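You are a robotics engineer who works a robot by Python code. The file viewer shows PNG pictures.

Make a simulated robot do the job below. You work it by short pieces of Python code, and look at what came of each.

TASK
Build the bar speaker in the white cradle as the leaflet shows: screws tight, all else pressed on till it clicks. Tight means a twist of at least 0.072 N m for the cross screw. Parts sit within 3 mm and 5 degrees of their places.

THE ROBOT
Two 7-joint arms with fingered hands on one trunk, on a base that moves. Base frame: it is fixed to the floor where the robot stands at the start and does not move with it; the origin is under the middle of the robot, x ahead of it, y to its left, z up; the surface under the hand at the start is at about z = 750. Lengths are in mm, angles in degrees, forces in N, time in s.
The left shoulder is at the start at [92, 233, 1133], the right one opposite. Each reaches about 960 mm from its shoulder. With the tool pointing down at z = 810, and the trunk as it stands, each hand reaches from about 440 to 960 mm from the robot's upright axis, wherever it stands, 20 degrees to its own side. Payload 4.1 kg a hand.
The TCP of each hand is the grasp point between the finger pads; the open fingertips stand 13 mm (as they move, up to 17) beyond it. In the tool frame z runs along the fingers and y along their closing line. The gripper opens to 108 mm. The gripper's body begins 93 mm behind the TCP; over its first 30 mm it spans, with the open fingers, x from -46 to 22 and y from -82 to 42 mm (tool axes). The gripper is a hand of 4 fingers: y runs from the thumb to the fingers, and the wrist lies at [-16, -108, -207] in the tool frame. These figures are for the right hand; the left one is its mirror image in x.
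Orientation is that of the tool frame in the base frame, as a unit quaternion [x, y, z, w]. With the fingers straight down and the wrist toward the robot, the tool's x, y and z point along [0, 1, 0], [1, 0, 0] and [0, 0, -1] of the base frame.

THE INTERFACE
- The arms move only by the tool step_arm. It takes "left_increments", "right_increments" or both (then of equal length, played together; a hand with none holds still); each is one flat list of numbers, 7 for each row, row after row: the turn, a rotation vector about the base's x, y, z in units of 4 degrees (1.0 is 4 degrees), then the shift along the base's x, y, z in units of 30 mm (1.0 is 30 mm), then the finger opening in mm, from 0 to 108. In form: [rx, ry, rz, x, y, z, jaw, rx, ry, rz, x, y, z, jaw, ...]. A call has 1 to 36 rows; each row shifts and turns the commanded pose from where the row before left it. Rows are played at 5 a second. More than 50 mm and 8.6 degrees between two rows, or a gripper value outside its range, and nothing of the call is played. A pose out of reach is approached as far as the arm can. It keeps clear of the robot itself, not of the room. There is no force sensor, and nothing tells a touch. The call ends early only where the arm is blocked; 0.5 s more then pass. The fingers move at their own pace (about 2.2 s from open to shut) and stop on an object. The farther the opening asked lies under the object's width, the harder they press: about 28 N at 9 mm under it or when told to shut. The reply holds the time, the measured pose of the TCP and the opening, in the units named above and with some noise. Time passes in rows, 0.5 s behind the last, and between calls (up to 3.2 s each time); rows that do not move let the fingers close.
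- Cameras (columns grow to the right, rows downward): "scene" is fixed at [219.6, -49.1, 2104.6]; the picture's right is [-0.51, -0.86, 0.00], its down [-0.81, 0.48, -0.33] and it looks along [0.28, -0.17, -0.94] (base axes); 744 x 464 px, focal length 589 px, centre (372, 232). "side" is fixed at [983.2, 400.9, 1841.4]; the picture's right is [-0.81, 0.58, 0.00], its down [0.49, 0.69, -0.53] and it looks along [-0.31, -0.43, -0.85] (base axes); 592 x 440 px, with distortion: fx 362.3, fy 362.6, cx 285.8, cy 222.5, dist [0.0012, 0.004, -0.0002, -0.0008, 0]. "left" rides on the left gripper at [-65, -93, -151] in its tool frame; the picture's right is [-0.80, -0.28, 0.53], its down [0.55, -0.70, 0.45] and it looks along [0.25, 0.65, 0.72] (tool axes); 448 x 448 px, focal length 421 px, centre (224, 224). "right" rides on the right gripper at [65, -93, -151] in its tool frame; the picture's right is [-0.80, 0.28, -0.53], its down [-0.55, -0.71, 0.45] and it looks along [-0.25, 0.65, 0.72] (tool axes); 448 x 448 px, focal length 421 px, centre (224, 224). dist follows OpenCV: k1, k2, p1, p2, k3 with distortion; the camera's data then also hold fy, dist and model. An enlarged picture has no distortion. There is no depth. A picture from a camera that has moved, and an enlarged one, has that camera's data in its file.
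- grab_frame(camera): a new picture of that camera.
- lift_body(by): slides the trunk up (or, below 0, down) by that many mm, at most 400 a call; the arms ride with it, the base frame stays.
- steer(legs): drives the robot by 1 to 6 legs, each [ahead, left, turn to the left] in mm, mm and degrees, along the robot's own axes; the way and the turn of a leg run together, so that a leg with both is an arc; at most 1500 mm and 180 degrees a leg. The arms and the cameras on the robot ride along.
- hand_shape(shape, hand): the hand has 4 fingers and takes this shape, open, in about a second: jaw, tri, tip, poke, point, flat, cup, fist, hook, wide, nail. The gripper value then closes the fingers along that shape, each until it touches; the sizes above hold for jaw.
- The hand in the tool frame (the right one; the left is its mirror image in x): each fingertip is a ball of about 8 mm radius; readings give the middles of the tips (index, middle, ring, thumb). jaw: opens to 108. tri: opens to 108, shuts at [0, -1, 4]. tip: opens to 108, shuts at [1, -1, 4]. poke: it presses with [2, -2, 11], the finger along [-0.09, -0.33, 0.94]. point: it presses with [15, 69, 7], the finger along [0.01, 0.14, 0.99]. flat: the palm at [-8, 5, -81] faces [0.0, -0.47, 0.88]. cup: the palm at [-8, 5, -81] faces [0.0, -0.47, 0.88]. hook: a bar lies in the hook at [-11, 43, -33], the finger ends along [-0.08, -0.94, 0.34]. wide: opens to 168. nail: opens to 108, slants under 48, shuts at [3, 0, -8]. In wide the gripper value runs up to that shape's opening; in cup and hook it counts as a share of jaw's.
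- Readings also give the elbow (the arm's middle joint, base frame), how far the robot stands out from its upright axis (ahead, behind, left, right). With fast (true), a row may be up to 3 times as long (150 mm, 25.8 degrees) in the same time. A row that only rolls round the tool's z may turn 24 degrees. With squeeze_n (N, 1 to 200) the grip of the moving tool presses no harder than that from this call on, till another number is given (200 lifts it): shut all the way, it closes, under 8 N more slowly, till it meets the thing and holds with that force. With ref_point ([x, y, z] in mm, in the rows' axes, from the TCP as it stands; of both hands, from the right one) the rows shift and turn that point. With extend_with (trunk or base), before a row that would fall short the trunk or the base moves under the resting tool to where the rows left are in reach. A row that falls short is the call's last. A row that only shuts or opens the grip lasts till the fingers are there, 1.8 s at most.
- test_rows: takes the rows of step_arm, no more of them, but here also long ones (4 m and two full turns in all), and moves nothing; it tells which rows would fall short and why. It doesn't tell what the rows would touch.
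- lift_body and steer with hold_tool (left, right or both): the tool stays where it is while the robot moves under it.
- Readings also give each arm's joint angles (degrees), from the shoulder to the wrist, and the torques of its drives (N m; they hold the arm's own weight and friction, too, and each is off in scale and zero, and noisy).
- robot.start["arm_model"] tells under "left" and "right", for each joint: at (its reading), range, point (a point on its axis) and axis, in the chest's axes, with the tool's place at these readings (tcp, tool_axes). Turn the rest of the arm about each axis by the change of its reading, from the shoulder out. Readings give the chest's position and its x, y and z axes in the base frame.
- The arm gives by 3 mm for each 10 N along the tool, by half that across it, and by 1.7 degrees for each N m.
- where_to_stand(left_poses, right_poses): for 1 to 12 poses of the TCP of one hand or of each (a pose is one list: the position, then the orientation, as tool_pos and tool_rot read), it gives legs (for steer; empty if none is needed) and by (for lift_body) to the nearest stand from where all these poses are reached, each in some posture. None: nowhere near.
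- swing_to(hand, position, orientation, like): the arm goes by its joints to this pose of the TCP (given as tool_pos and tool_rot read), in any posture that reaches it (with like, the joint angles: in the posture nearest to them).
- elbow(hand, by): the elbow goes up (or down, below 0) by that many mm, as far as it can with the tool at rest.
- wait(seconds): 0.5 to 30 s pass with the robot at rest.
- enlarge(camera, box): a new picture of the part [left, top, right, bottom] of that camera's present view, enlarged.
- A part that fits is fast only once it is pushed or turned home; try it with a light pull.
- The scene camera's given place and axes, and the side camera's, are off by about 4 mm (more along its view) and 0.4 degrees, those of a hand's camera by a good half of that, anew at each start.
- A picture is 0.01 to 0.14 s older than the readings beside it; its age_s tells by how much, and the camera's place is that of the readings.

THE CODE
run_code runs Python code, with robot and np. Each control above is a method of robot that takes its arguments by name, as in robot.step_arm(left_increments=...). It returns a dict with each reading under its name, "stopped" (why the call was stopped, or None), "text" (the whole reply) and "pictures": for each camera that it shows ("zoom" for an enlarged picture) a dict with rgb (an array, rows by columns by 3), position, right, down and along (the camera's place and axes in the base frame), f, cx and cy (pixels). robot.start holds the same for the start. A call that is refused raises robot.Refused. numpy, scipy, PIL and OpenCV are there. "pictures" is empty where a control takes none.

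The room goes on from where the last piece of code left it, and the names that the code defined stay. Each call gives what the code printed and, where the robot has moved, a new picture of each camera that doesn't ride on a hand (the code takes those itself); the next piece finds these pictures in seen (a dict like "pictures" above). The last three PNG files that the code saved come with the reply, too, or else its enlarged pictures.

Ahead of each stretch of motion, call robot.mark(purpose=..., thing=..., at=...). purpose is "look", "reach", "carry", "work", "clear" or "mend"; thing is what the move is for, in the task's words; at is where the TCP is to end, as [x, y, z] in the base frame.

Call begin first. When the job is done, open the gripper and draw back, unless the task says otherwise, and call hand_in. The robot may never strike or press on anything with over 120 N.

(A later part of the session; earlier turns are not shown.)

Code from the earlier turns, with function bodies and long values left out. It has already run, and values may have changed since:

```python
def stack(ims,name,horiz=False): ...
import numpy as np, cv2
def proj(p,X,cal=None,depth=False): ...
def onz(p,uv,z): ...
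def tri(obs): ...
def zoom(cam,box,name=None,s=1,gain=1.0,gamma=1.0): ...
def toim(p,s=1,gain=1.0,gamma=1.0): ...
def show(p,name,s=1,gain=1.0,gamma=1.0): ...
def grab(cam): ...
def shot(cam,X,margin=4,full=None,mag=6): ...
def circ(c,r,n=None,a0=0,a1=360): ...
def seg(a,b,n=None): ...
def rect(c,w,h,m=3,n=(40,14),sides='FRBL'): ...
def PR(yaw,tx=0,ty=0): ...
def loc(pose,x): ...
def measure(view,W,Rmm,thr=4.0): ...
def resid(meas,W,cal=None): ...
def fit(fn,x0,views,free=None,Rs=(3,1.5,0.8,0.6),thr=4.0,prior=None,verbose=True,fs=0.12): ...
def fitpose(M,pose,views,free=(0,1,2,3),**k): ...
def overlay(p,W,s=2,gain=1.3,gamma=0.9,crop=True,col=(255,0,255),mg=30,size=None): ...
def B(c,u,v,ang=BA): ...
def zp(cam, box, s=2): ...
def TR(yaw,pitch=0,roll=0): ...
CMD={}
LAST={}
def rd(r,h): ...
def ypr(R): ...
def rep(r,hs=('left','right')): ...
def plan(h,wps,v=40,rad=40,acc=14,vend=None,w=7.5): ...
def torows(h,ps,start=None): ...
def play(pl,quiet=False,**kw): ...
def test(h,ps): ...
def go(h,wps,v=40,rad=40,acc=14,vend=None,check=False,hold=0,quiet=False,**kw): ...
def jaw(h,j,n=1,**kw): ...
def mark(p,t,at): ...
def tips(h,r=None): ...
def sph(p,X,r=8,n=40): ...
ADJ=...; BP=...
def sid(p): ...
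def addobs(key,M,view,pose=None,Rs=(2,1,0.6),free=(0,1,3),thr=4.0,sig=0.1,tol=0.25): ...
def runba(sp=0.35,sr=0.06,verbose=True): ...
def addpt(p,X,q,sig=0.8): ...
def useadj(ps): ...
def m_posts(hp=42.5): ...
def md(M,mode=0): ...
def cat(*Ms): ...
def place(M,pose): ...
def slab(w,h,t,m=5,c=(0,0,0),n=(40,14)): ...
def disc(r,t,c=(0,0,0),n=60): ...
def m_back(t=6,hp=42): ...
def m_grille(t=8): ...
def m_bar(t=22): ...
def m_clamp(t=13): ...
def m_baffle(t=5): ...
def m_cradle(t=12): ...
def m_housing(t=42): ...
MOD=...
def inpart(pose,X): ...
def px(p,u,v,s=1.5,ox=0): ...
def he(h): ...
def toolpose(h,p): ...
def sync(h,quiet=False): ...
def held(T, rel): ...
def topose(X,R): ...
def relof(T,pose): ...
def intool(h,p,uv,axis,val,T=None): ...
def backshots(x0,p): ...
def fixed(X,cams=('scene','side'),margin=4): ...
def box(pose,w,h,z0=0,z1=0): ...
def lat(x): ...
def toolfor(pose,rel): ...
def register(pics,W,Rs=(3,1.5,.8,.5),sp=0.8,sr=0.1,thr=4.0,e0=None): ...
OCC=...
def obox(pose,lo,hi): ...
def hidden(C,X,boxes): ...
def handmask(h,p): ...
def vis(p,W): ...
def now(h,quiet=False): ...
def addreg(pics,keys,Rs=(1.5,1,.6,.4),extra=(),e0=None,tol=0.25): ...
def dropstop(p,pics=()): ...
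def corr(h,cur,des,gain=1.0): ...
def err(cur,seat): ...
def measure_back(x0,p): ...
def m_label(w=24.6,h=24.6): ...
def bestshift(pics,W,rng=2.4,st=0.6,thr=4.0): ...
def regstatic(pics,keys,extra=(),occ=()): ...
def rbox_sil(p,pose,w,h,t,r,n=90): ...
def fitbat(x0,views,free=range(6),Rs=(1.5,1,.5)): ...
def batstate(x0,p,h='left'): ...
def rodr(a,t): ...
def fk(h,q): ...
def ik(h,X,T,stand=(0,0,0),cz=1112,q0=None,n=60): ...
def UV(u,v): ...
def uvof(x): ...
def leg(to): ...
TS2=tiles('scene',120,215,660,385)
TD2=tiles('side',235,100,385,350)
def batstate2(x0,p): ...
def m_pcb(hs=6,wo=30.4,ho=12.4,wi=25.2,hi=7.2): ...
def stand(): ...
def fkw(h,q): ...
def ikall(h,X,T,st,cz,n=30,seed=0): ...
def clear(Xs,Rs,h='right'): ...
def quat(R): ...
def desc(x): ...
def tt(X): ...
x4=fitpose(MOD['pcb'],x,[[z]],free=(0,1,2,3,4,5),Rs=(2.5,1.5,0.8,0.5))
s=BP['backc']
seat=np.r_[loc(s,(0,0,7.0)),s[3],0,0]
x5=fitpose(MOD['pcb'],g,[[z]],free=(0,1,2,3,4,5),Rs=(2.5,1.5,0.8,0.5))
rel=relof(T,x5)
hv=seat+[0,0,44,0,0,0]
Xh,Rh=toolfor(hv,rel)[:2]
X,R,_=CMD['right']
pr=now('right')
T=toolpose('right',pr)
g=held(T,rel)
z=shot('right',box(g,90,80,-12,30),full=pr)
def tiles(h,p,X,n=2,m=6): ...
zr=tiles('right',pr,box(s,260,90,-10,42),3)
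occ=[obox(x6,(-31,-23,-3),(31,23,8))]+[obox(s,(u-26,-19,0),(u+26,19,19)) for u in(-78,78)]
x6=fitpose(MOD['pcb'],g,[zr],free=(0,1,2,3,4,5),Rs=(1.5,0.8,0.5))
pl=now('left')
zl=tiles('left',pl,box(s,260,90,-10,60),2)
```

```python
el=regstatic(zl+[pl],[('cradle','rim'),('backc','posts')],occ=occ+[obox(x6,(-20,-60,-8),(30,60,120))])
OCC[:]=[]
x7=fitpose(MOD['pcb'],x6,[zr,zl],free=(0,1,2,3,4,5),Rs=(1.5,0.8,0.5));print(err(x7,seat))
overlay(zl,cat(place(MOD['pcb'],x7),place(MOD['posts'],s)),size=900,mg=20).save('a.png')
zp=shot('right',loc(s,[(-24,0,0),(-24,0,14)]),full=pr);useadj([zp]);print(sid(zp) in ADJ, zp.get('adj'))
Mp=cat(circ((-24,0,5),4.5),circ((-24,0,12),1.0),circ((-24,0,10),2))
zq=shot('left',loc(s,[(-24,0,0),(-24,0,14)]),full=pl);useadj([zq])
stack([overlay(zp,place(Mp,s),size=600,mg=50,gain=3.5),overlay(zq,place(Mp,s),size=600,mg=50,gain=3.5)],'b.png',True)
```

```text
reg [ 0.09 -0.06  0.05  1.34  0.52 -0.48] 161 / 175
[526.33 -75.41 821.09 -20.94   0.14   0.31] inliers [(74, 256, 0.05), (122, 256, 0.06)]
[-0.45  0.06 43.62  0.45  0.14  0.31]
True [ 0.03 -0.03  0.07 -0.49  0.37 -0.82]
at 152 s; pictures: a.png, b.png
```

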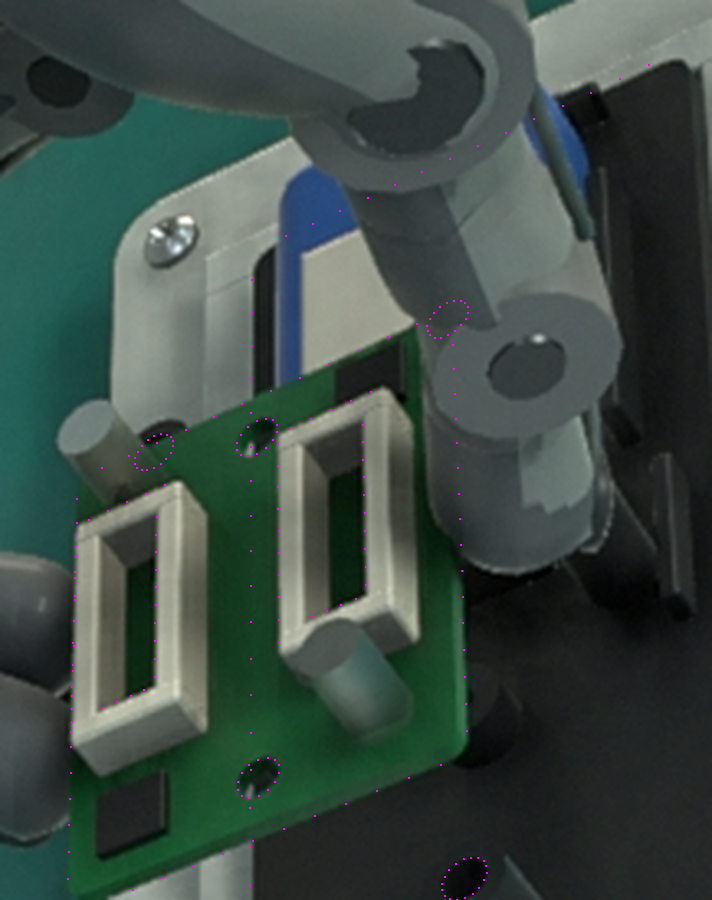

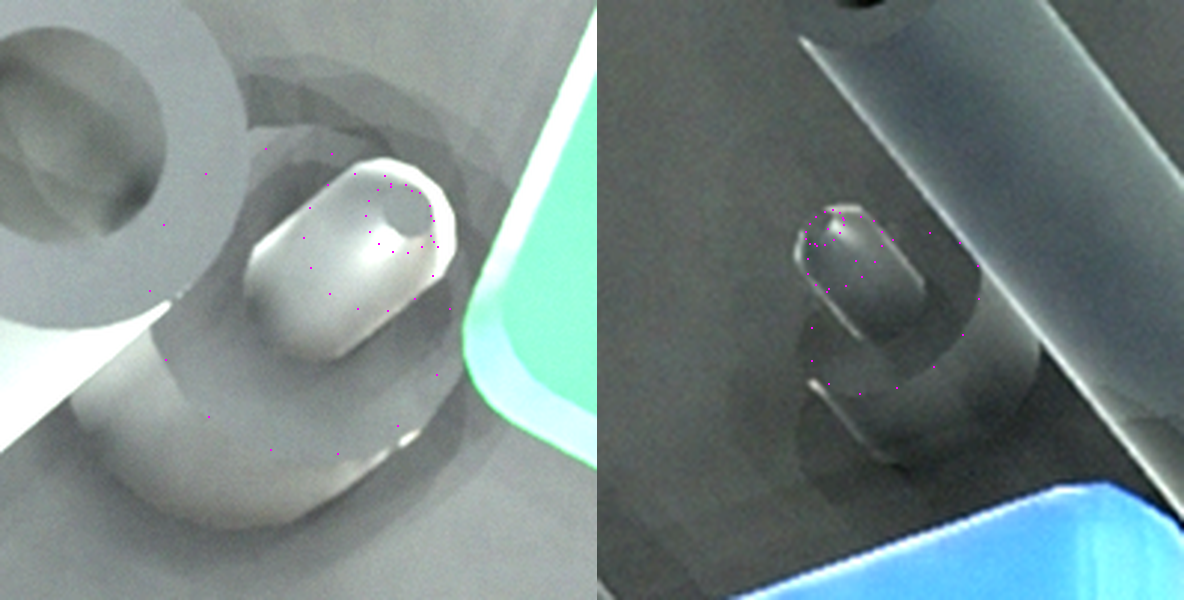

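```python
rel=relof(toolpose('right',zr[0]),x7)
def both(key,guess,keys=(('cradle','rim'),('backc','posts')),occ=(),hs=('right','left'),X=None,free=(0,1,2,3,4,5),Rs=(1.5,0.8,0.5),n=(3,2),M=None):
    global P_,Z_
    P_={};Z_={}
    for h,k in zip(hs,n):
        p=now(h,True);zz=tiles(h,p,box(s,260,90,-10,60) if X is None else X,k)
        regstatic(zz+[p],list(keys),occ=list(occ));OCC[:]=[];P_[h]=p;Z_[h]=zz
    return fitpose(MOD[key] if M is None else M,guess,[Z_[h] for h in hs],free=free,Rs=Rs)
def movepart(h,cur,des,j=None,**kw):
    """shift and turn the commanded pose as the part must go from cur to des"""
    Q=PR(*des[3:6])@PR(*cur[3:6]).T;X,R,J=CMD[h];Xn=np.asarray(des[:3])+Q@(X-np.asarray(cur[:3]))
    return Xn,Q@R,J if j is None else j
des=seat+[0,0,9.5,0,0,0]
go('right',[movepart('right',x7,des)],v=12,acc=6)
bats=[obox(s,(u-26,-19,0),(u+26,19,19)) for u in(-78,78)]
x8=both('pcb',des,occ=bats+[obox(des,(-31,-23,-3),(31,23,8)),obox(des,(-20,-60,-8),(30,60,120))],Rs=(2.5,1.5,0.8,0.5));print(err(x8,seat))
stack([overlay(Z_[h],place(MOD['pcb'],x8),size=700,mg=20,gain=1.8) for h in Z_],'a.png',True)
```

```text
right t 154.3 pos [526.7 -77.  789.9] ypr [-23.    -2.54   0.1 ] err [ 1.4  -0.61 -1.1 ] w 40.5
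   tips [[9.8, 26.7, 3.9], [-8.8, 26.9, 4.5], [-26.7, -6.8, -67.6], [-1.9, -28.9, 2.4]] q [60.6, -2.8, -79.1, 77.0, 18.5, -93.6, 102.1] chest 1192.1
reg [-0.03 -0.1   0.    1.2   0.42 -0.16] 78 / 79
reg [ 0.08 -0.07  0.05  1.25  0.55 -0.5 ] 134 / 151
[526.15 -76.22 787.25 -21.68   1.03   1.11] inliers [(69, 256, 0.04), (109, 256, 0.1)]
[ 0.38  0.18  9.78 -0.29  1.03  1.11]
at 154 s; pictures: scene, side, a.png
```

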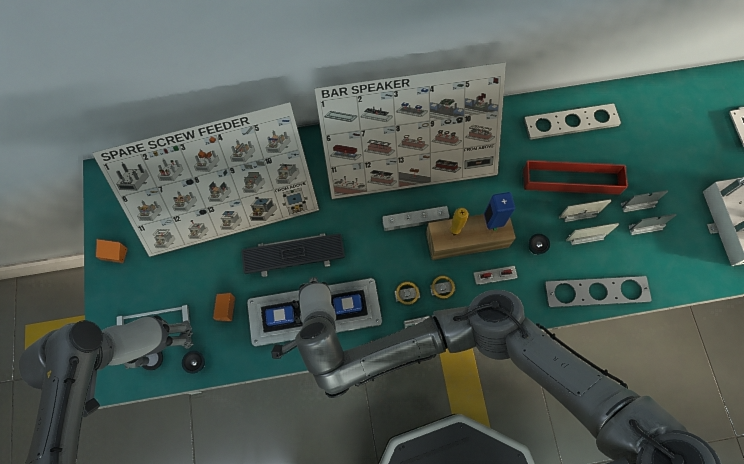

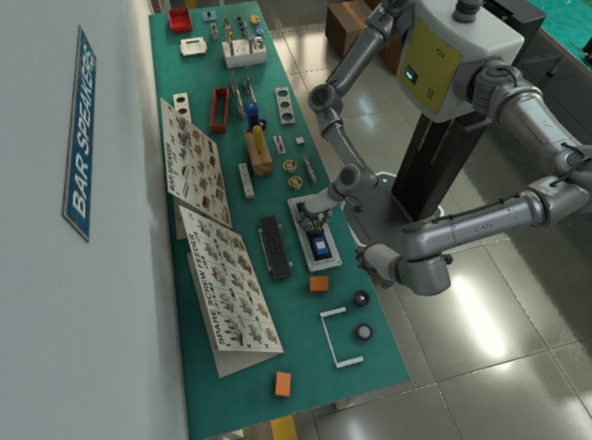

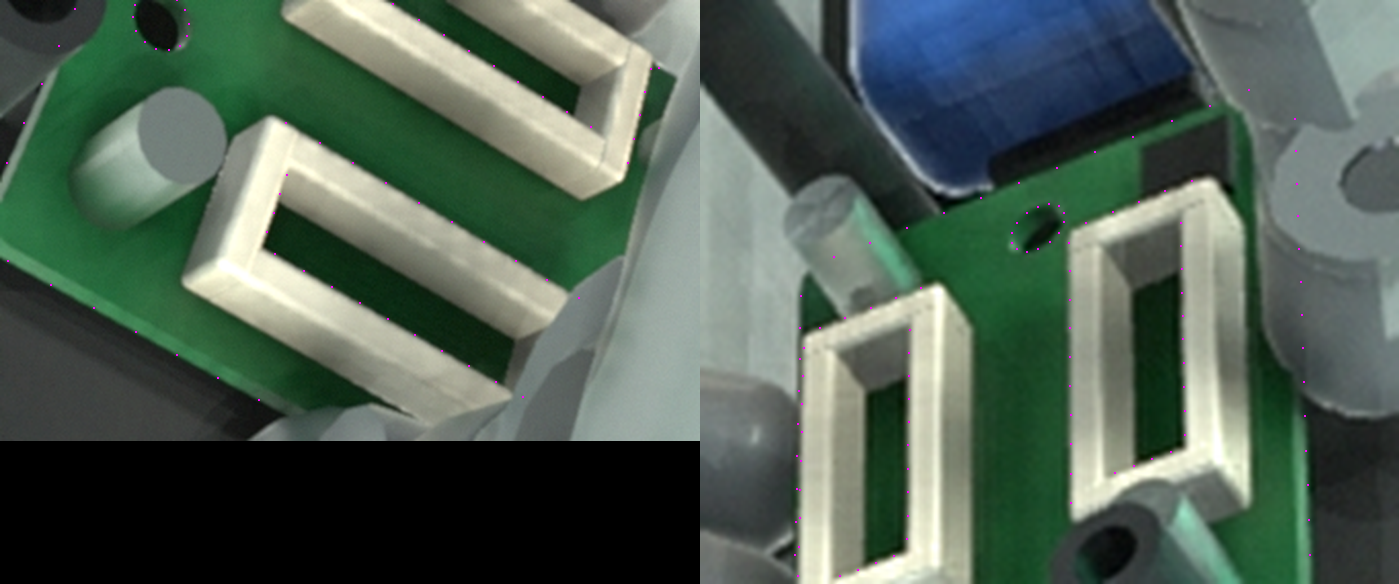

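```python
cur=x8.copy();cur[4:6]*=0.6
des=seat+[0,0,3.3,0,0,0]
go('right',[movepart('right',cur,des)],v=3,acc=4)
x9=both('pcb',des,occ=bats+[obox(des,(-31,-23,-3),(31,23,8)),obox(des,(-20,-60,-8),(30,60,120))],Rs=(2.0,1.5,0.8,0.5));print(err(x9,seat))
stack([overlay(shot(h,box(des,70,54,0,10),full=P_[h]),place(MOD['pcb'],x9),size=700,mg=20,gain=1.8) for h in Z_],'a.png',True)
```

```text
right t 155.2 pos [525.2 -75.4 783.2] ypr [-22.83  -2.    -0.5 ] err [-0.12  0.55 -1.33] w 40.5
   tips [[9.8, 26.7, 3.9], [-9.2, 27.6, 3.8], [-26.7, -6.8, -67.6], [-1.9, -28.9, 2.4]] q [64.0, -2.1, -83.4, 76.8, 23.7, -91.8, 105.9] chest 1193.8
reg [-0.03 -0.03  0.04  0.17 -0.41 -0.08] 79 / 81
reg [ 0.09 -0.06  0.05  1.24  0.53 -0.45] 141 / 153
[525.71 -75.42 780.73 -21.71   0.47   0.49] inliers [(68, 256, 0.07), (100, 256, 0.11)]
[-0.22 -0.51  3.26 -0.32  0.47  0.49]
at 155 s; pictures: scene, side, a.png
```

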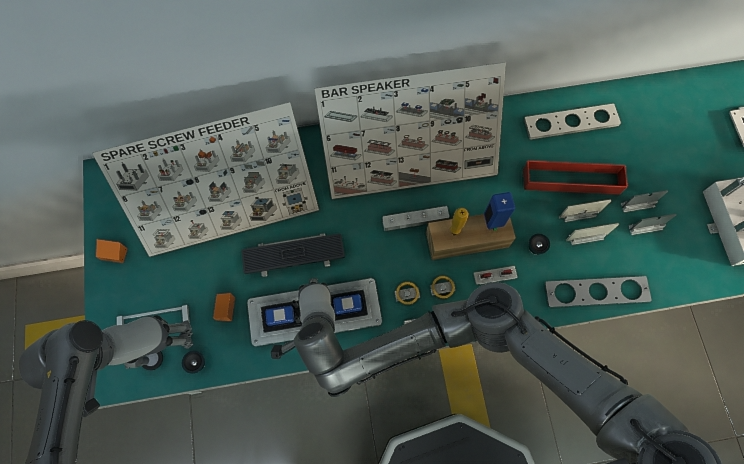

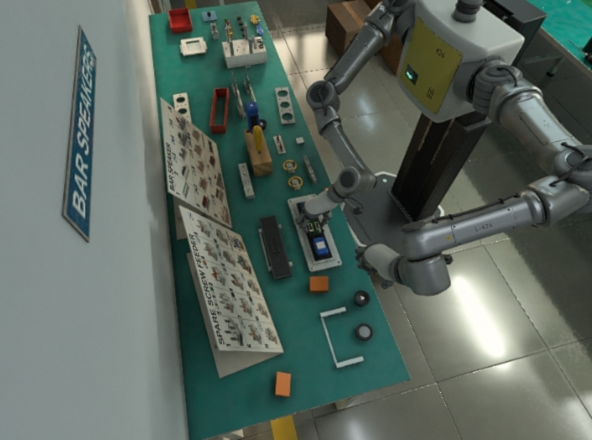

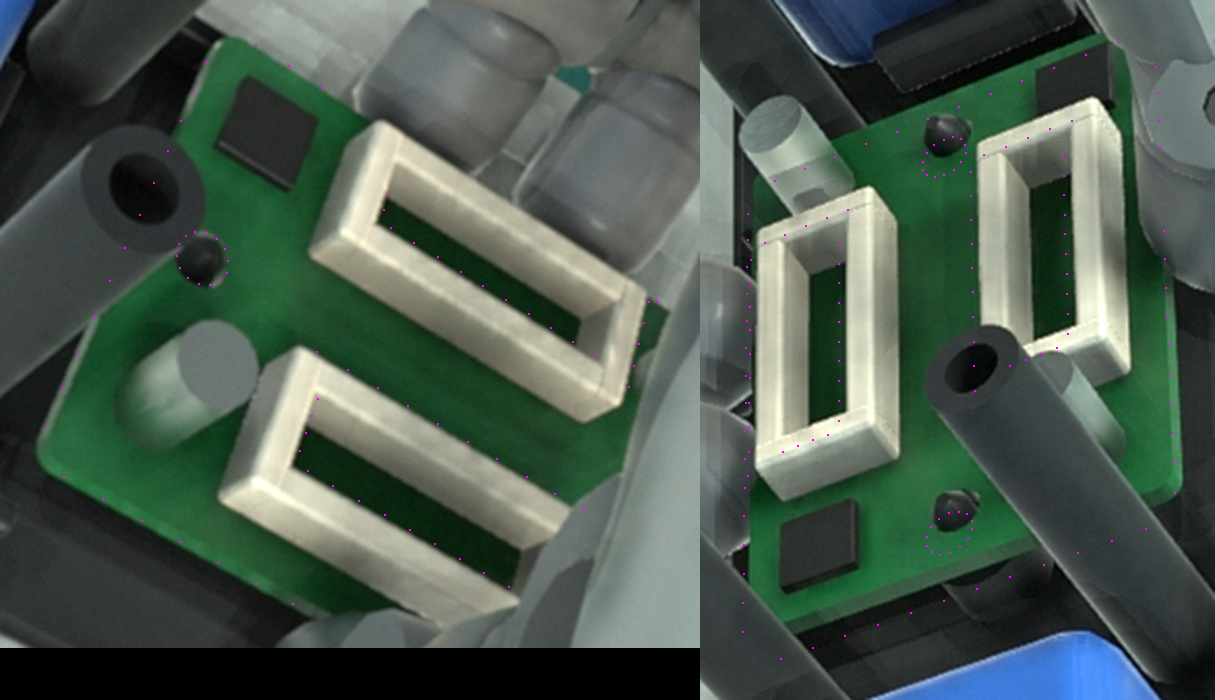

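```python
X,R,_=CMD['right']
Rp=TR(s[3],-1.0,0)
Xp0=np.r_[s[:2],802.5]
mark('work','green PCB',np.r_[s[:2],787])
play({'right':[(X,R,48),(X,R,48)]},quiet=True)
go('right',[(np.r_[X[:2],803],Rp,47),(Xp0,Rp,9)],v=12,rad=4,acc=8,squeeze_n=200,hold=1)
pr=now('right');pl=now('left')
T=toolpose('right',pr);print([inpart(seat,t) for t in tips('right')])
stack([toim(shot(h,box(des,80,64,0,30),full=p),1.6,1.6) for h,p in (('right',pr),('left',pl))],'a.png',True)
```

```text
right t 159.8 pos [526.4 -77.9 800.5] ypr [-21.6   -1.24  -0.01] err [ 0.29 -2.09 -2.  ] w 8.2
   tips [[7.9, 12.2, 4.1], [-9.2, 12.0, 3.8], [-26.5, -7.4, -60.4], [0.1, -12.7, 3.0]] q [66.3, -0.2, -83.3, 80.1, 26.6, -91.9, 105.9] chest 1193.6
now right [526.76 -77.48 800.58] [-21.55  -1.24   0.01] cam-read [0.73 0.84 0.17] now-cmd [ 0.65 -1.67 -1.92]
now left [560.62 211.74 965.2 ] [-90.1   -0.2   -0.21] cam-read [-0.55 -0.93 -0.8 ] now-cmd [-1.82  0.89 -0.44]
[array([-6.01, 13.35, 19.2 ]), array([11.09, 13.08, 19.5 ]), array([28.3 , -7.77, 83.26]), array([  1.7 , -11.6 ,  19.76])]
at 160 s; pictures: scene, side, a.png
```

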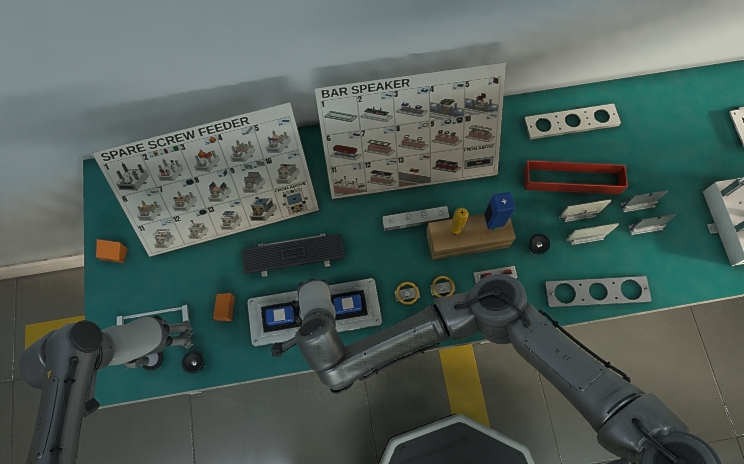

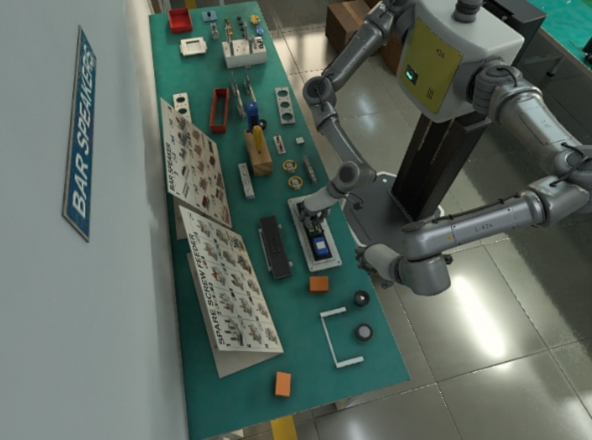

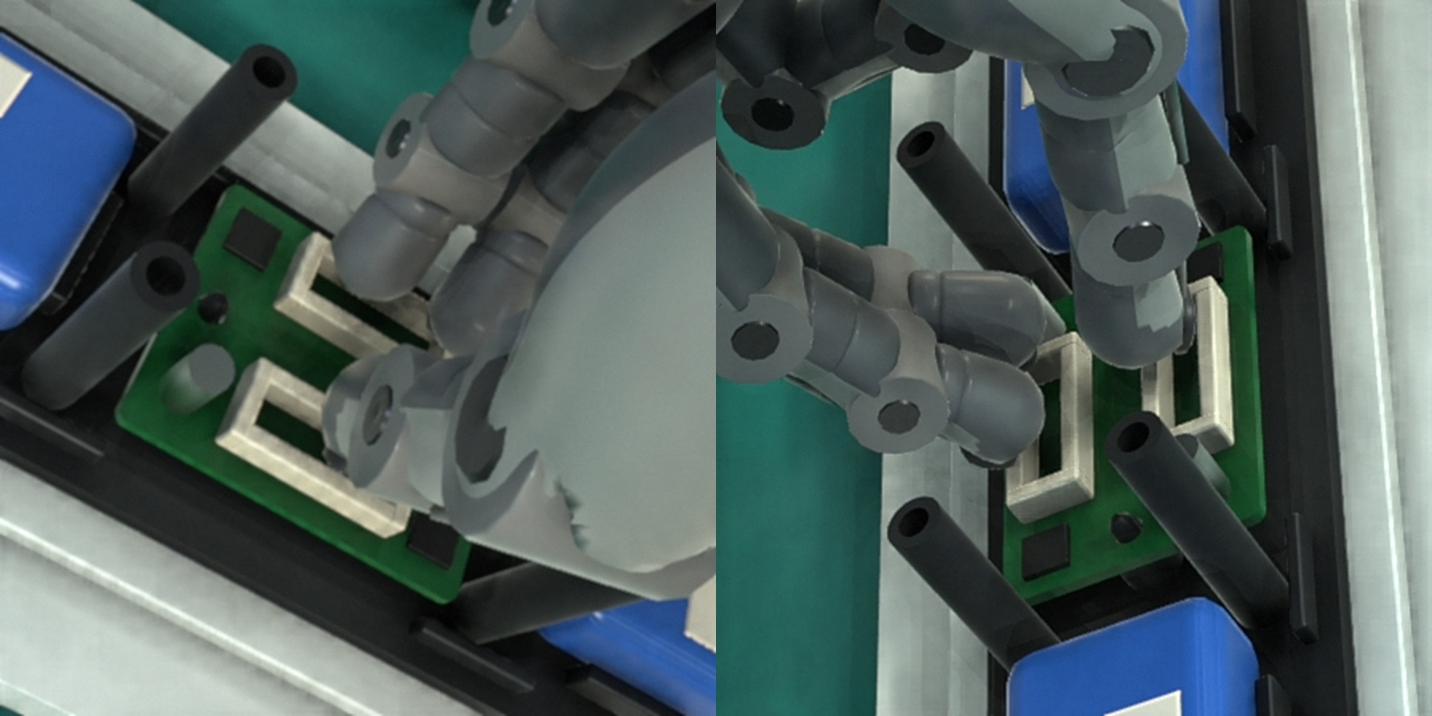

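```python
X,R,_=CMD['right'];tq0=np.array(LAST.get('right_joint torques',[0]*7));print([k for k in LAST if 'right' in k])
Xn=X+PR(s[3])@[-1.5,-0.7,0]
go('right',[(Xn+[0,0,-3],R,9),(Xn+[0,0,-14],R,9)],v=4,rad=1,acc=4,hold=1)
x10=both('pcb',seat+[0,0,1,0,0,0],occ=bats+[obox(seat,(-31,-23,-3),(31,23,8)),obox(seat,(-20,-60,5),(30,60,120))],Rs=(3.0,1.5,0.8,0.5));print(err(x10,seat))
def ov(M,pose,X,name='a.png',size=700,gain=1.6,hs=None):
    ims=[]
    for h in hs or P_:
        q=shot(h,X,full=P_[h]);useadj([q]);ims.append(overlay(q,place(M,pose),s=size/448,crop=False,gain=gain))
    stack(ims,name,True)
ov(MOD['pcb'],x10,box(seat,80,64,0,30))
```

```text
['right_tool_pos', 'right_tool_rot', 'right_gripper_width', 'right_shape', 'right_fingertips', 'right_joint angles', 'right_joint torques', 'right_elbow', "right joints allow a turn about the tool's z of"]
right t 161.2 pos [528.1 -73.9 797.2] ypr [-21.71  -2.2    0.59] err [2.09 0.26 8.7 ] w 8.9
   tips [[8.9, 10.8, 4.1], [-9.9, 12.4, 3.9], [-26.8, -7.8, -60.3], [0.1, -12.7, 3.0]] q [65.8, -0.8, -83.8, 78.8, 25.3, -90.9, 106.4] chest 1193.2
reg [ 0.   -0.05 -0.02  0.88 -0.35 -0.11] 81 / 82
reg [-0.01 -0.02 -0.02  0.81  0.02  0.82] 124 / 150
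[526.18 -75.76 778.04 -21.51   0.27  -0.03] inliers [(49, 256, 0.03), (65, 256, 0.11)]
[-0.07  0.04  0.57 -0.12  0.27 -0.03]
at 161 s; pictures: scene, side, a.png
```

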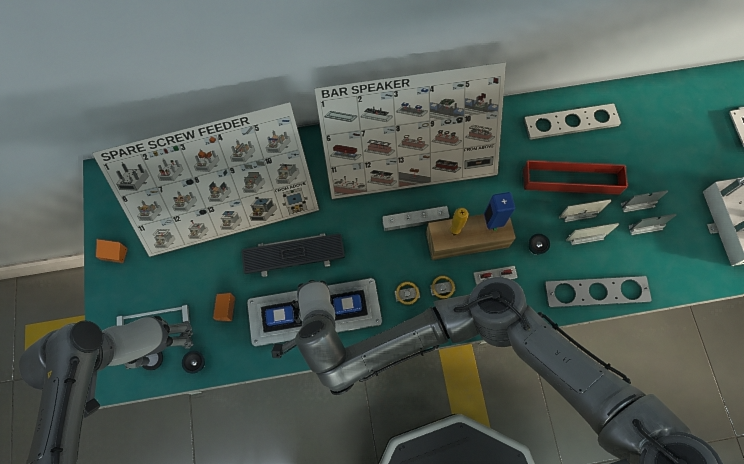

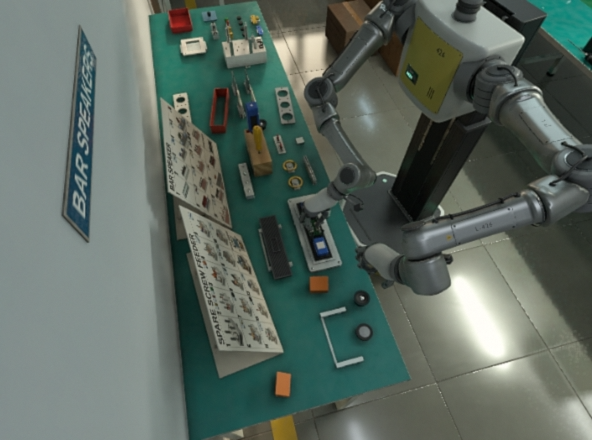

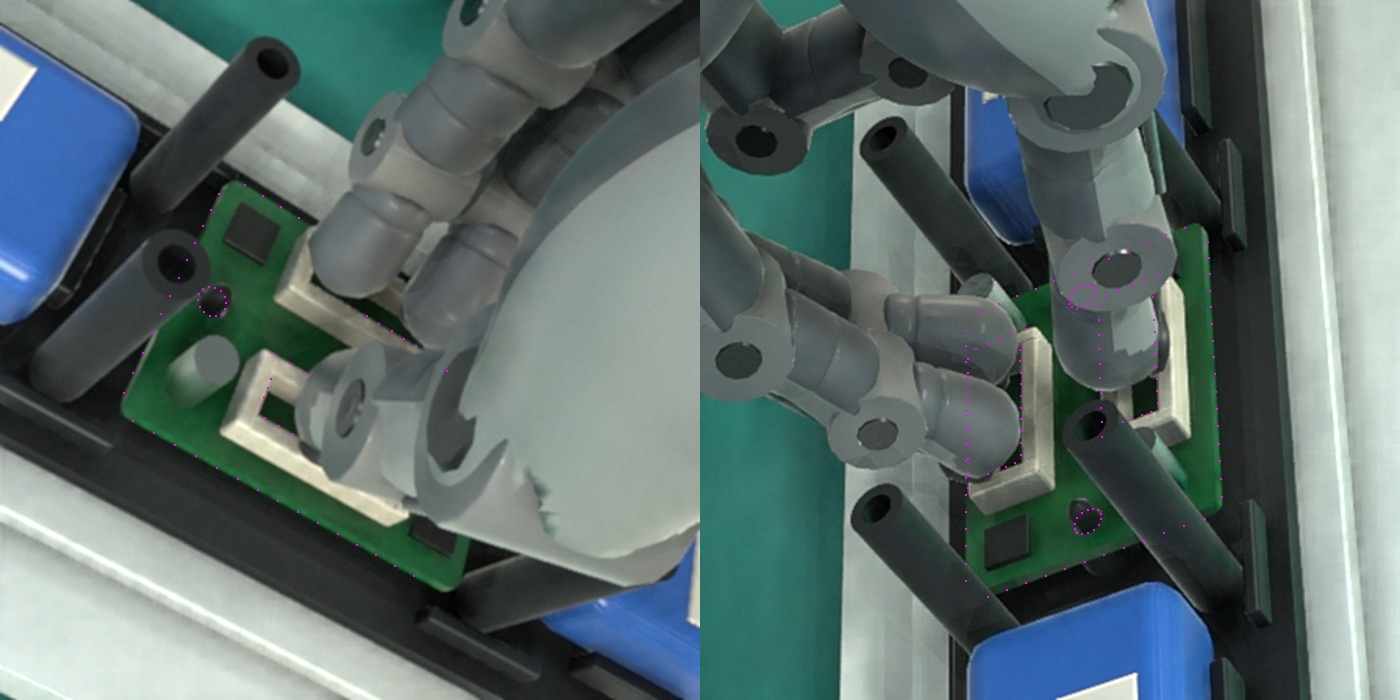

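```python
X,R,_=CMD['right']
mark('clear','green PCB',X+[0,0,30])
go('right',[(X+[0,0,30],R,30)],v=12,acc=8)
x11=both('pcb',x10,occ=bats+[obox(seat,(-31,-23,-3),(31,23,8)),obox(seat,(-20,-60,20),(30,60,140))],Rs=(2.0,1.5,0.8,0.5));print(err(x11,seat))
ov(cat(MOD['pcb'],circ((-24,0,-2),4.5),circ((-24,0,-7),4.5)),x11,box(seat,80,64,0,10),gain=2.2)
```

```text
right t 162.5 pos [527.6 -74.8 818. ] ypr [-21.6   -1.24  -0.01] err [ 1.59 -0.64 -0.5 ] w 26.8
   tips [[9.6, 23.4, 4.1], [-8.3, 22.7, 4.4], [-26.8, -7.8, -60.3], [-0.2, -22.5, 3.8]] q [67.0, -0.2, -81.4, 81.2, 26.9, -93.8, 104.9] chest 1193.0
reg [-0.04 -0.04  0.04  0.08 -1.57  0.12] 82 / 86
reg [ 0.04  0.02 -0.12 -0.16  0.12  0.52] 142 / 162
[526.11 -75.59 778.3  -21.62  -0.13  -0.15] inliers [(96, 256, 0.05), (108, 256, 0.11)]
[-0.2  -0.08  0.83 -0.23 -0.13 -0.15]
at 162 s; pictures: scene, side, a.png
```

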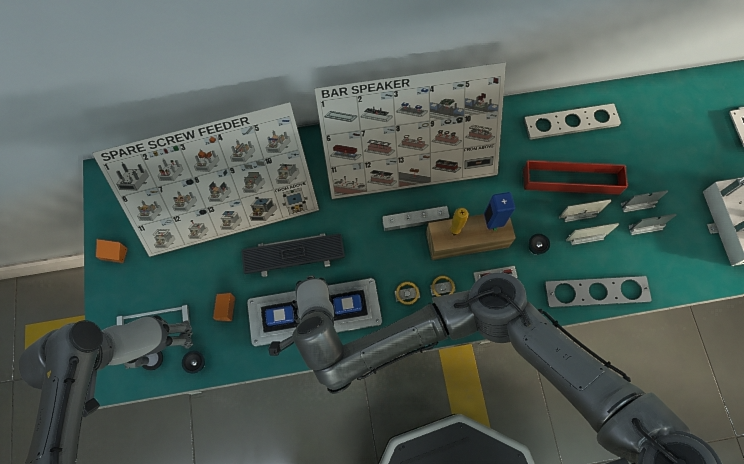

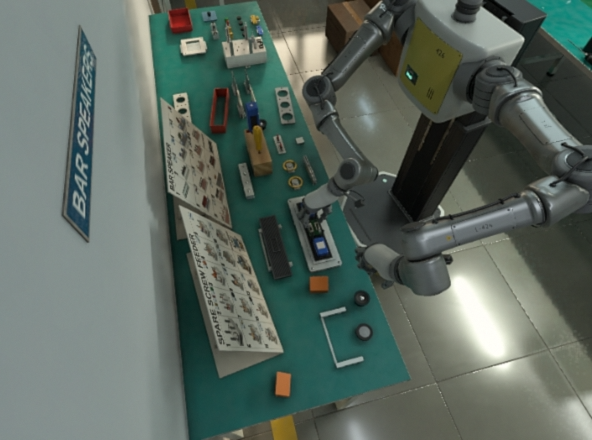

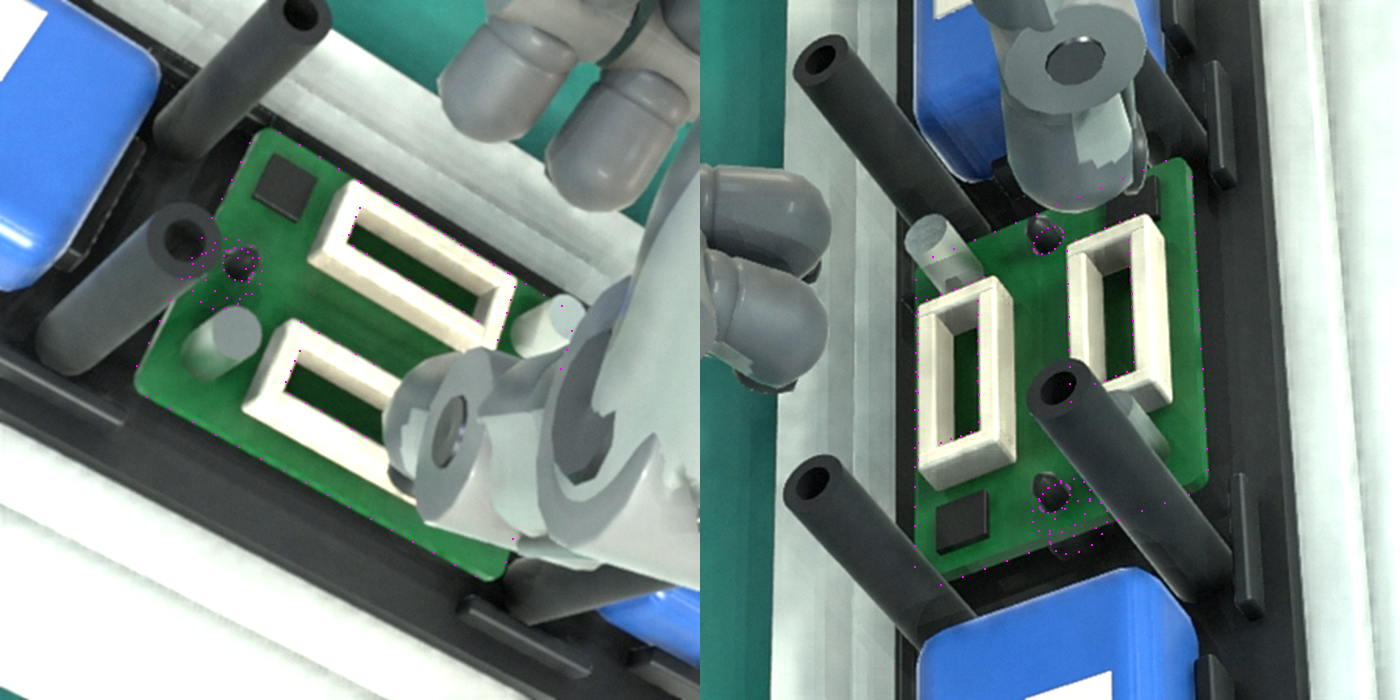

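```python
BP['pcbc']=np.r_[s[:2],778.2,s[3],0,0]
Xc=np.array([(390,-465,750),(372,-512,750),(390,-465,795),(372,-512,795),(400,-430,750),(360,-545,750)],float)
print(len(TS2),len(TD2))
def best(tl,X):
    return max(tl,key=lambda q:min((proj(q,X)).min(),(np.array(q['rgb'].shape[1::-1])-proj(q,X)).min()))
def cropto(p,X,mg=20,size=700,gain=1.4):
    uv=proj(p,X);h,w=p['rgb'].shape[:2];lo=np.clip(uv.min(0)-mg,0,[w-8,h-8]).astype(int);hi=np.clip(uv.max(0)+mg,lo+8,[w,h]).astype(int);k=size/max(hi-lo)
    return toim({'rgb':p['rgb'][lo[1]:hi[1],lo[0]:hi[0]]},k,gain),lo,k
a,lo_a,ka=cropto(best(TS2,Xc),Xc,size=1000);b,lo_b,kb=cropto(best(TD2,Xc),Xc,size=800)
a.save('a.png');b.save('b.png');print(lo_a,ka,lo_b,kb)
# leaflet step 5
f=grab('scene');zoom('scene',[462,72,508,118],'c.png',1.5,1.2)
```

```text
15 8
[217 301] 2.9673590504451037 [223 177] 4.545454545454546
at 162 s; pictures: a.png, b.png, c.png
```

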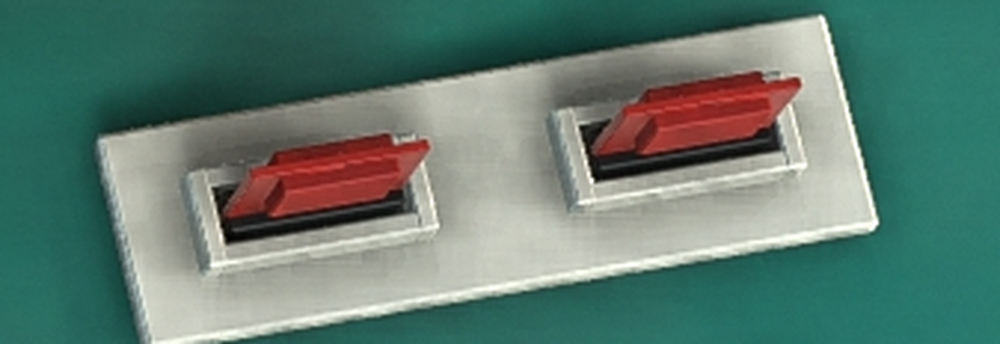

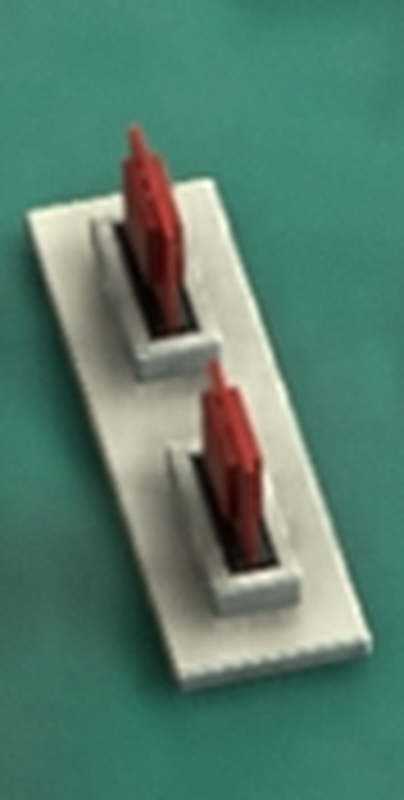

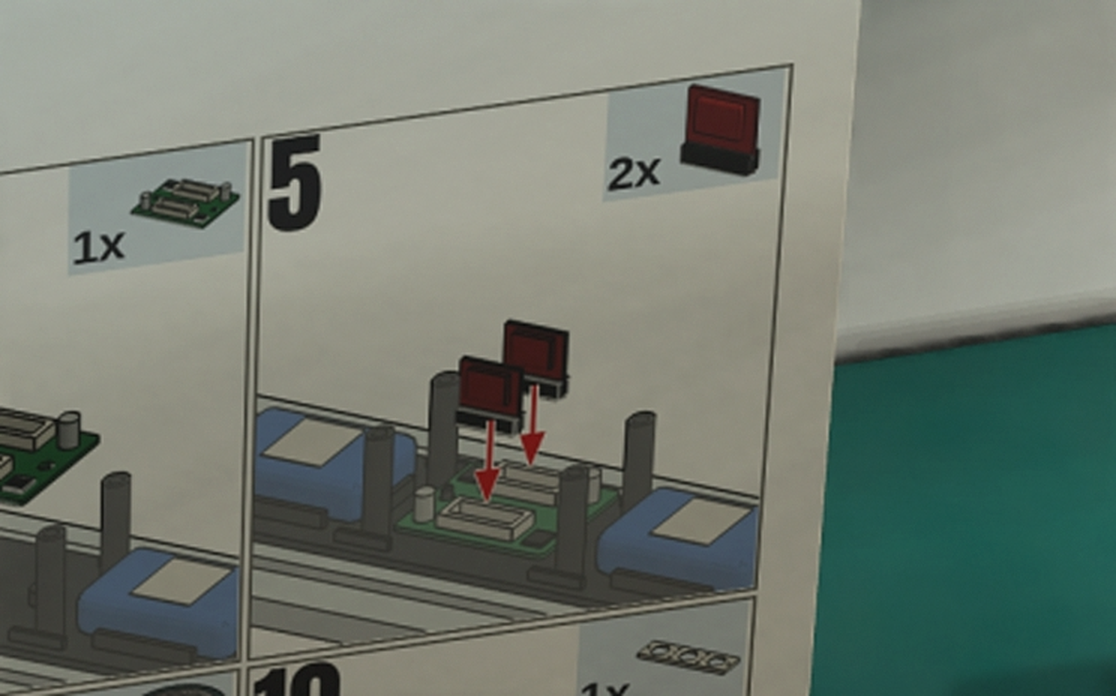

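```python
pa=best(TS2,Xc);pb=best(TD2,Xc)
fa=lambda q:(pa,np.array(q)/ka+lo_a);fb=lambda q:(pb,np.array(q)/kb+lo_b)
for nm,qa,qb in [('c1 top left',(252,168),(245,462)),('c1 top right',(429,143),(216,362)),('c2 top left',(623,108),(168,226)),('c2 top right',(801,82),(135,127)),('sock1 near-left top',(202,262),(298,575)),('sock1 far-left top',(190,172),(216,590)),('plate far left',(99,139),(180,675)),('plate far right',(824,16),(27,213))]:
    print(nm,*tri([fa(qa),fb(qb)]))
def cardM(W=24,t=2,H=20,bw=16,bt=6,b0=2.5,b1=16):
    # origin: middle of the top edge
    o=[rect((0,0,0),W,t,0.2,(14,2),'FB')]
    for sx in(-1,1):
        for sy in(-1,1): o.append(seg((sx*W/2,sy*t/2,-1),(sx*W/2,sy*t/2,-H+1),9))
    return o
```

```text
c1 top left [ 396.47 -451.69  781.71] [0.42 0.42]
c1 top right [ 387.16 -473.49  779.34] [0.31 0.31]
c2 top left [ 378.04 -497.66  782.07] [0.44 0.44]
c2 top right [ 368.91 -520.07  779.74] [0.04 0.04]
sock1 near-left top [ 392.   -444.89  761.18] [0.32 0.32]
sock1 far-left top [ 403.02 -450.75  759.87] [0.15 0.15]
plate far left [ 413.9  -444.82  753.59] [0.14 0.14]
plate far right [ 377.76 -537.44  753.33] [0.04 0.04]
at 162 s; pictures: none, as the robot has not moved
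```

```python
T=toolpose('right',P_['right'])
Xh=np.array([(x_,y_,z_) for x_ in(-40,25) for y_ in(-50,70) for z_ in(-110,10)])@T[1].T+T[0]
ql=shot('left',Xh,full=P_['left']);useadj([ql]);qs=shot('side',Xh)
qr=P_['right']
show(ql,'a.png',2,1.4);show(qs,'b.png',2,1.5);show(qr,'c.png',2,1.3)
```

```text
at 162 s; pictures: a.png, b.png, c.png
```

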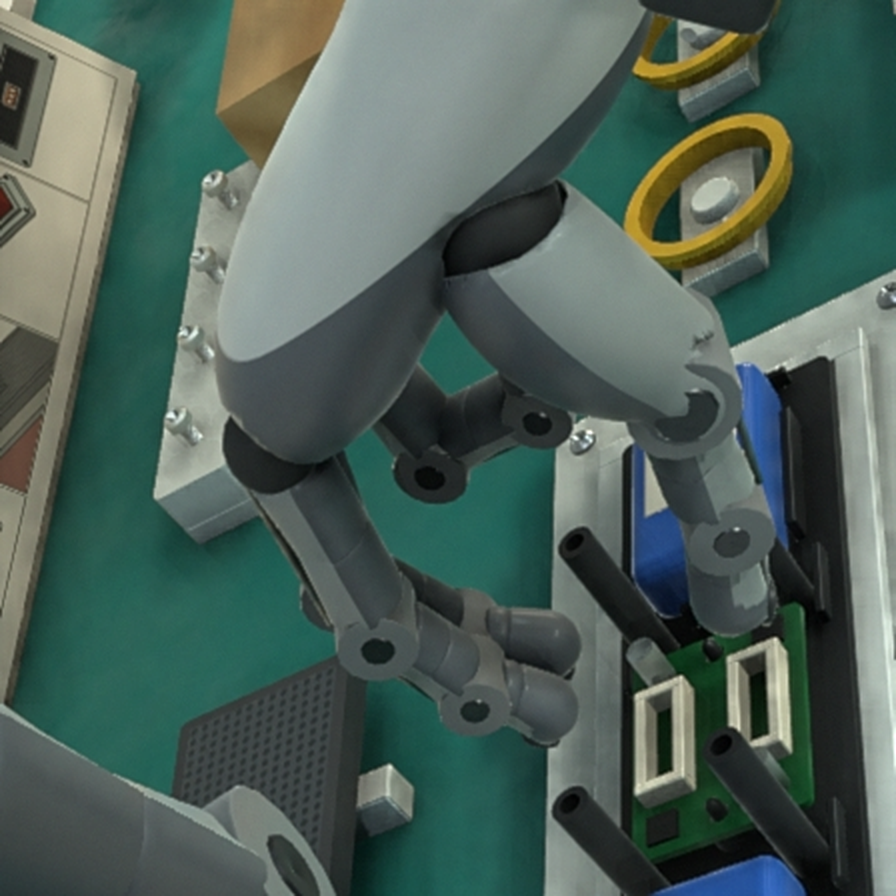

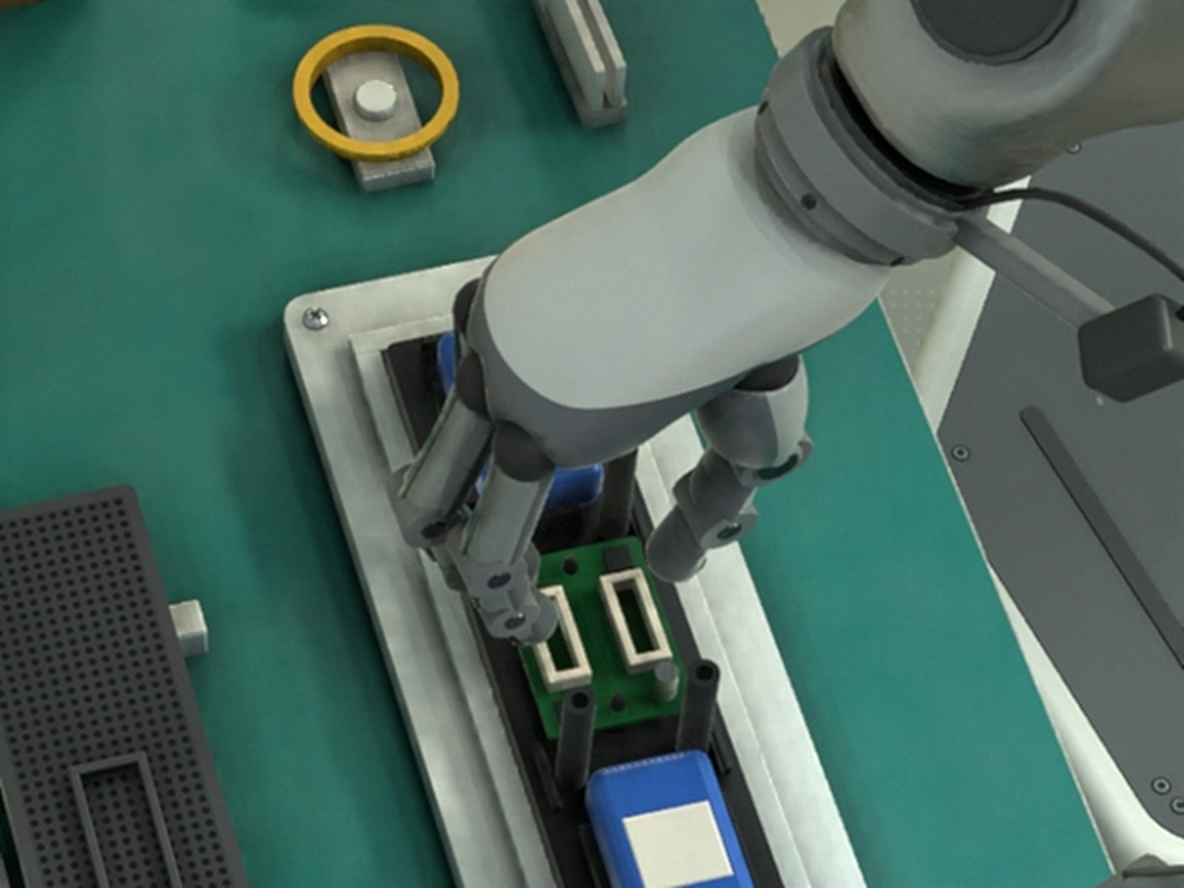

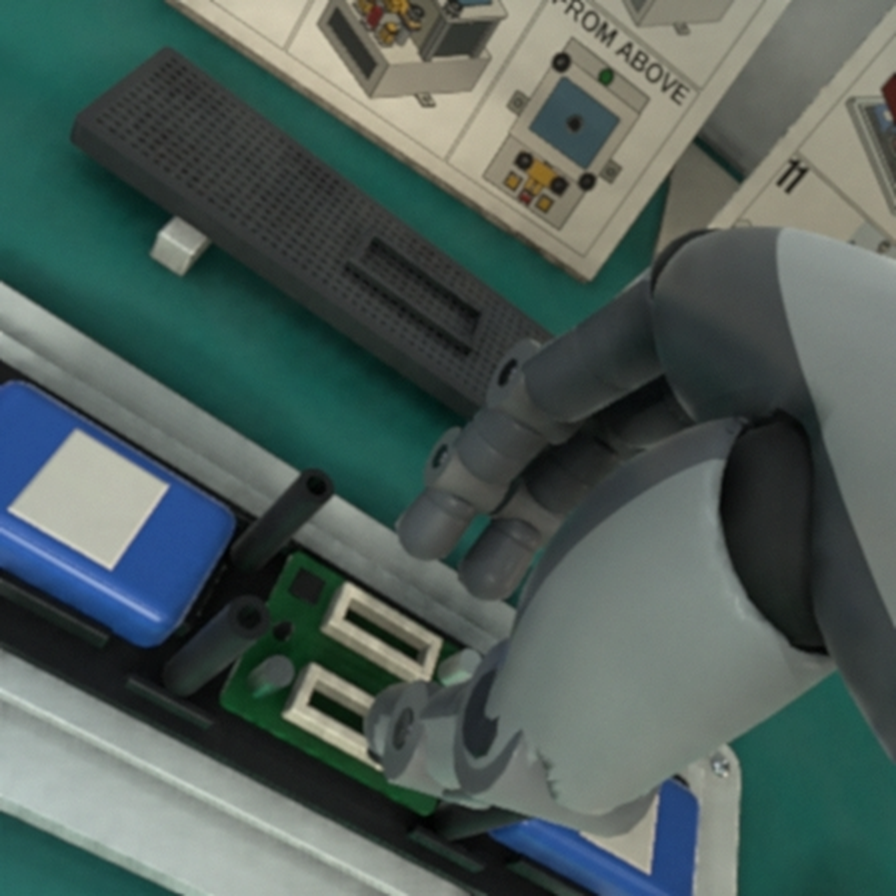

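```python
h2=lambda q:np.array(q)/2
for nm,obs in [('idx PIP',[(ql,h2((377,650))),(qs,h2((499,580))),(qr,h2((508,374)))]),('idx DIP',[(ql,h2((474,710))),(qs,h2((514,622))),(qr,h2((441,457)))]),('mid PIP',[(ql,h2((335,600))),(qs,h2((433,528)))]),('th IP',[(ql,h2((731,541))),(qs,h2((728,531))),(qr,h2((402,728)))]),('th MCP',[(ql,h2((688,418))),(qs,h2((782,462))),(qr,h2((482,715)))]),('idx MCP',[(ql,h2((268,455))),(qs,h2((520,450)))])]:
    X_,e_=tri(obs);print(nm,(X_-T[0])@T[1],e_)
for nm,q in [('ring PIP',(430,477)),('ring DIP',(537,423))]:
    print(nm,[intool('right',ql,h2(q),0,xx,T) for xx in(-19,-22)])
print(LAST['right_fingertips'])
# wood block near top edge
print(inpart(np.r_[391.8,-462.6,780.7,-21.38,0,0],np.array([494,-379,818.])))
```

```text
idx PIP [ 18.95  39.23 -37.06] [0.38 0.16 0.29]
idx DIP [ 16.92  32.52 -10.42] [0.36 0.29 0.22]
mid PIP [ -1.44  51.97 -37.15] [0.28 0.28]
th IP [  6.7  -31.94 -17.58] [0.34 0.27 0.47]
th MCP [ 11.69 -41.   -53.85] [0.83 1.05 0.32]
idx MCP [  9.75  34.04 -83.52] [0.28 0.28]
ring PIP [array([-19.  ,  25.15, -42.95]), array([-22.  ,  26.72, -40.8 ])]
ring DIP [array([-19.  ,  -1.51, -43.99]), array([-22.  ,  -0.17, -41.85])]
[[9.6, 23.4, 4.1], [-8.3, 22.7, 4.4], [-26.8, -7.8, -60.3], [-0.2, -22.5, 3.8]]
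[-115.1    64.69   37.3 ]
at 162 s; pictures: none, as the robot has not moved
```

```python
C1=np.r_[391.8,-462.6,780.7,-21.38,0,0];C2=np.r_[373.5,-508.9,780.7,-21.38,0,0]
Rc=TR(-21.38,-2.0,0)
mark('reach','red card 1',np.r_[C1[:2],777.7])
X,R,_=CMD['right']
go('right',[(X+[0,0,26],R,26),(np.r_[C1[:2],835],Rc,20),(np.r_[C1[:2],806],Rc,20)],v=45,rad=[14,28],acc=12,check=True)
pr=now('right');Xc1=box(C1,60,40,-30,5)
z=shot('right',Xc1,full=pr);show(z,'a.png',2,1.4)
```

```text
right t 166.2 pos [ 393.9 -462.2  804.7] ypr [-21.44  -1.84  -0.15] err [ 2.1  0.4 -1.3] w 19.2
   tips [[9.2, 18.9, 4.6], [-9.3, 17.7, 3.6], [-26.8, -7.8, -60.3], [-0.9, -19.4, 3.7]] q [45.1, 58.8, -80.1, 129.1, 13.8, -81.5, 100.1] chest 1191.5
now right [ 393.91 -462.75  804.43] [-21.45  -1.83  -0.23] cam-read [ 0.03 -1.1  -0.53] now-cmd [ 2.11 -0.15 -1.57]
at 166 s; pictures: scene, side, a.png
```

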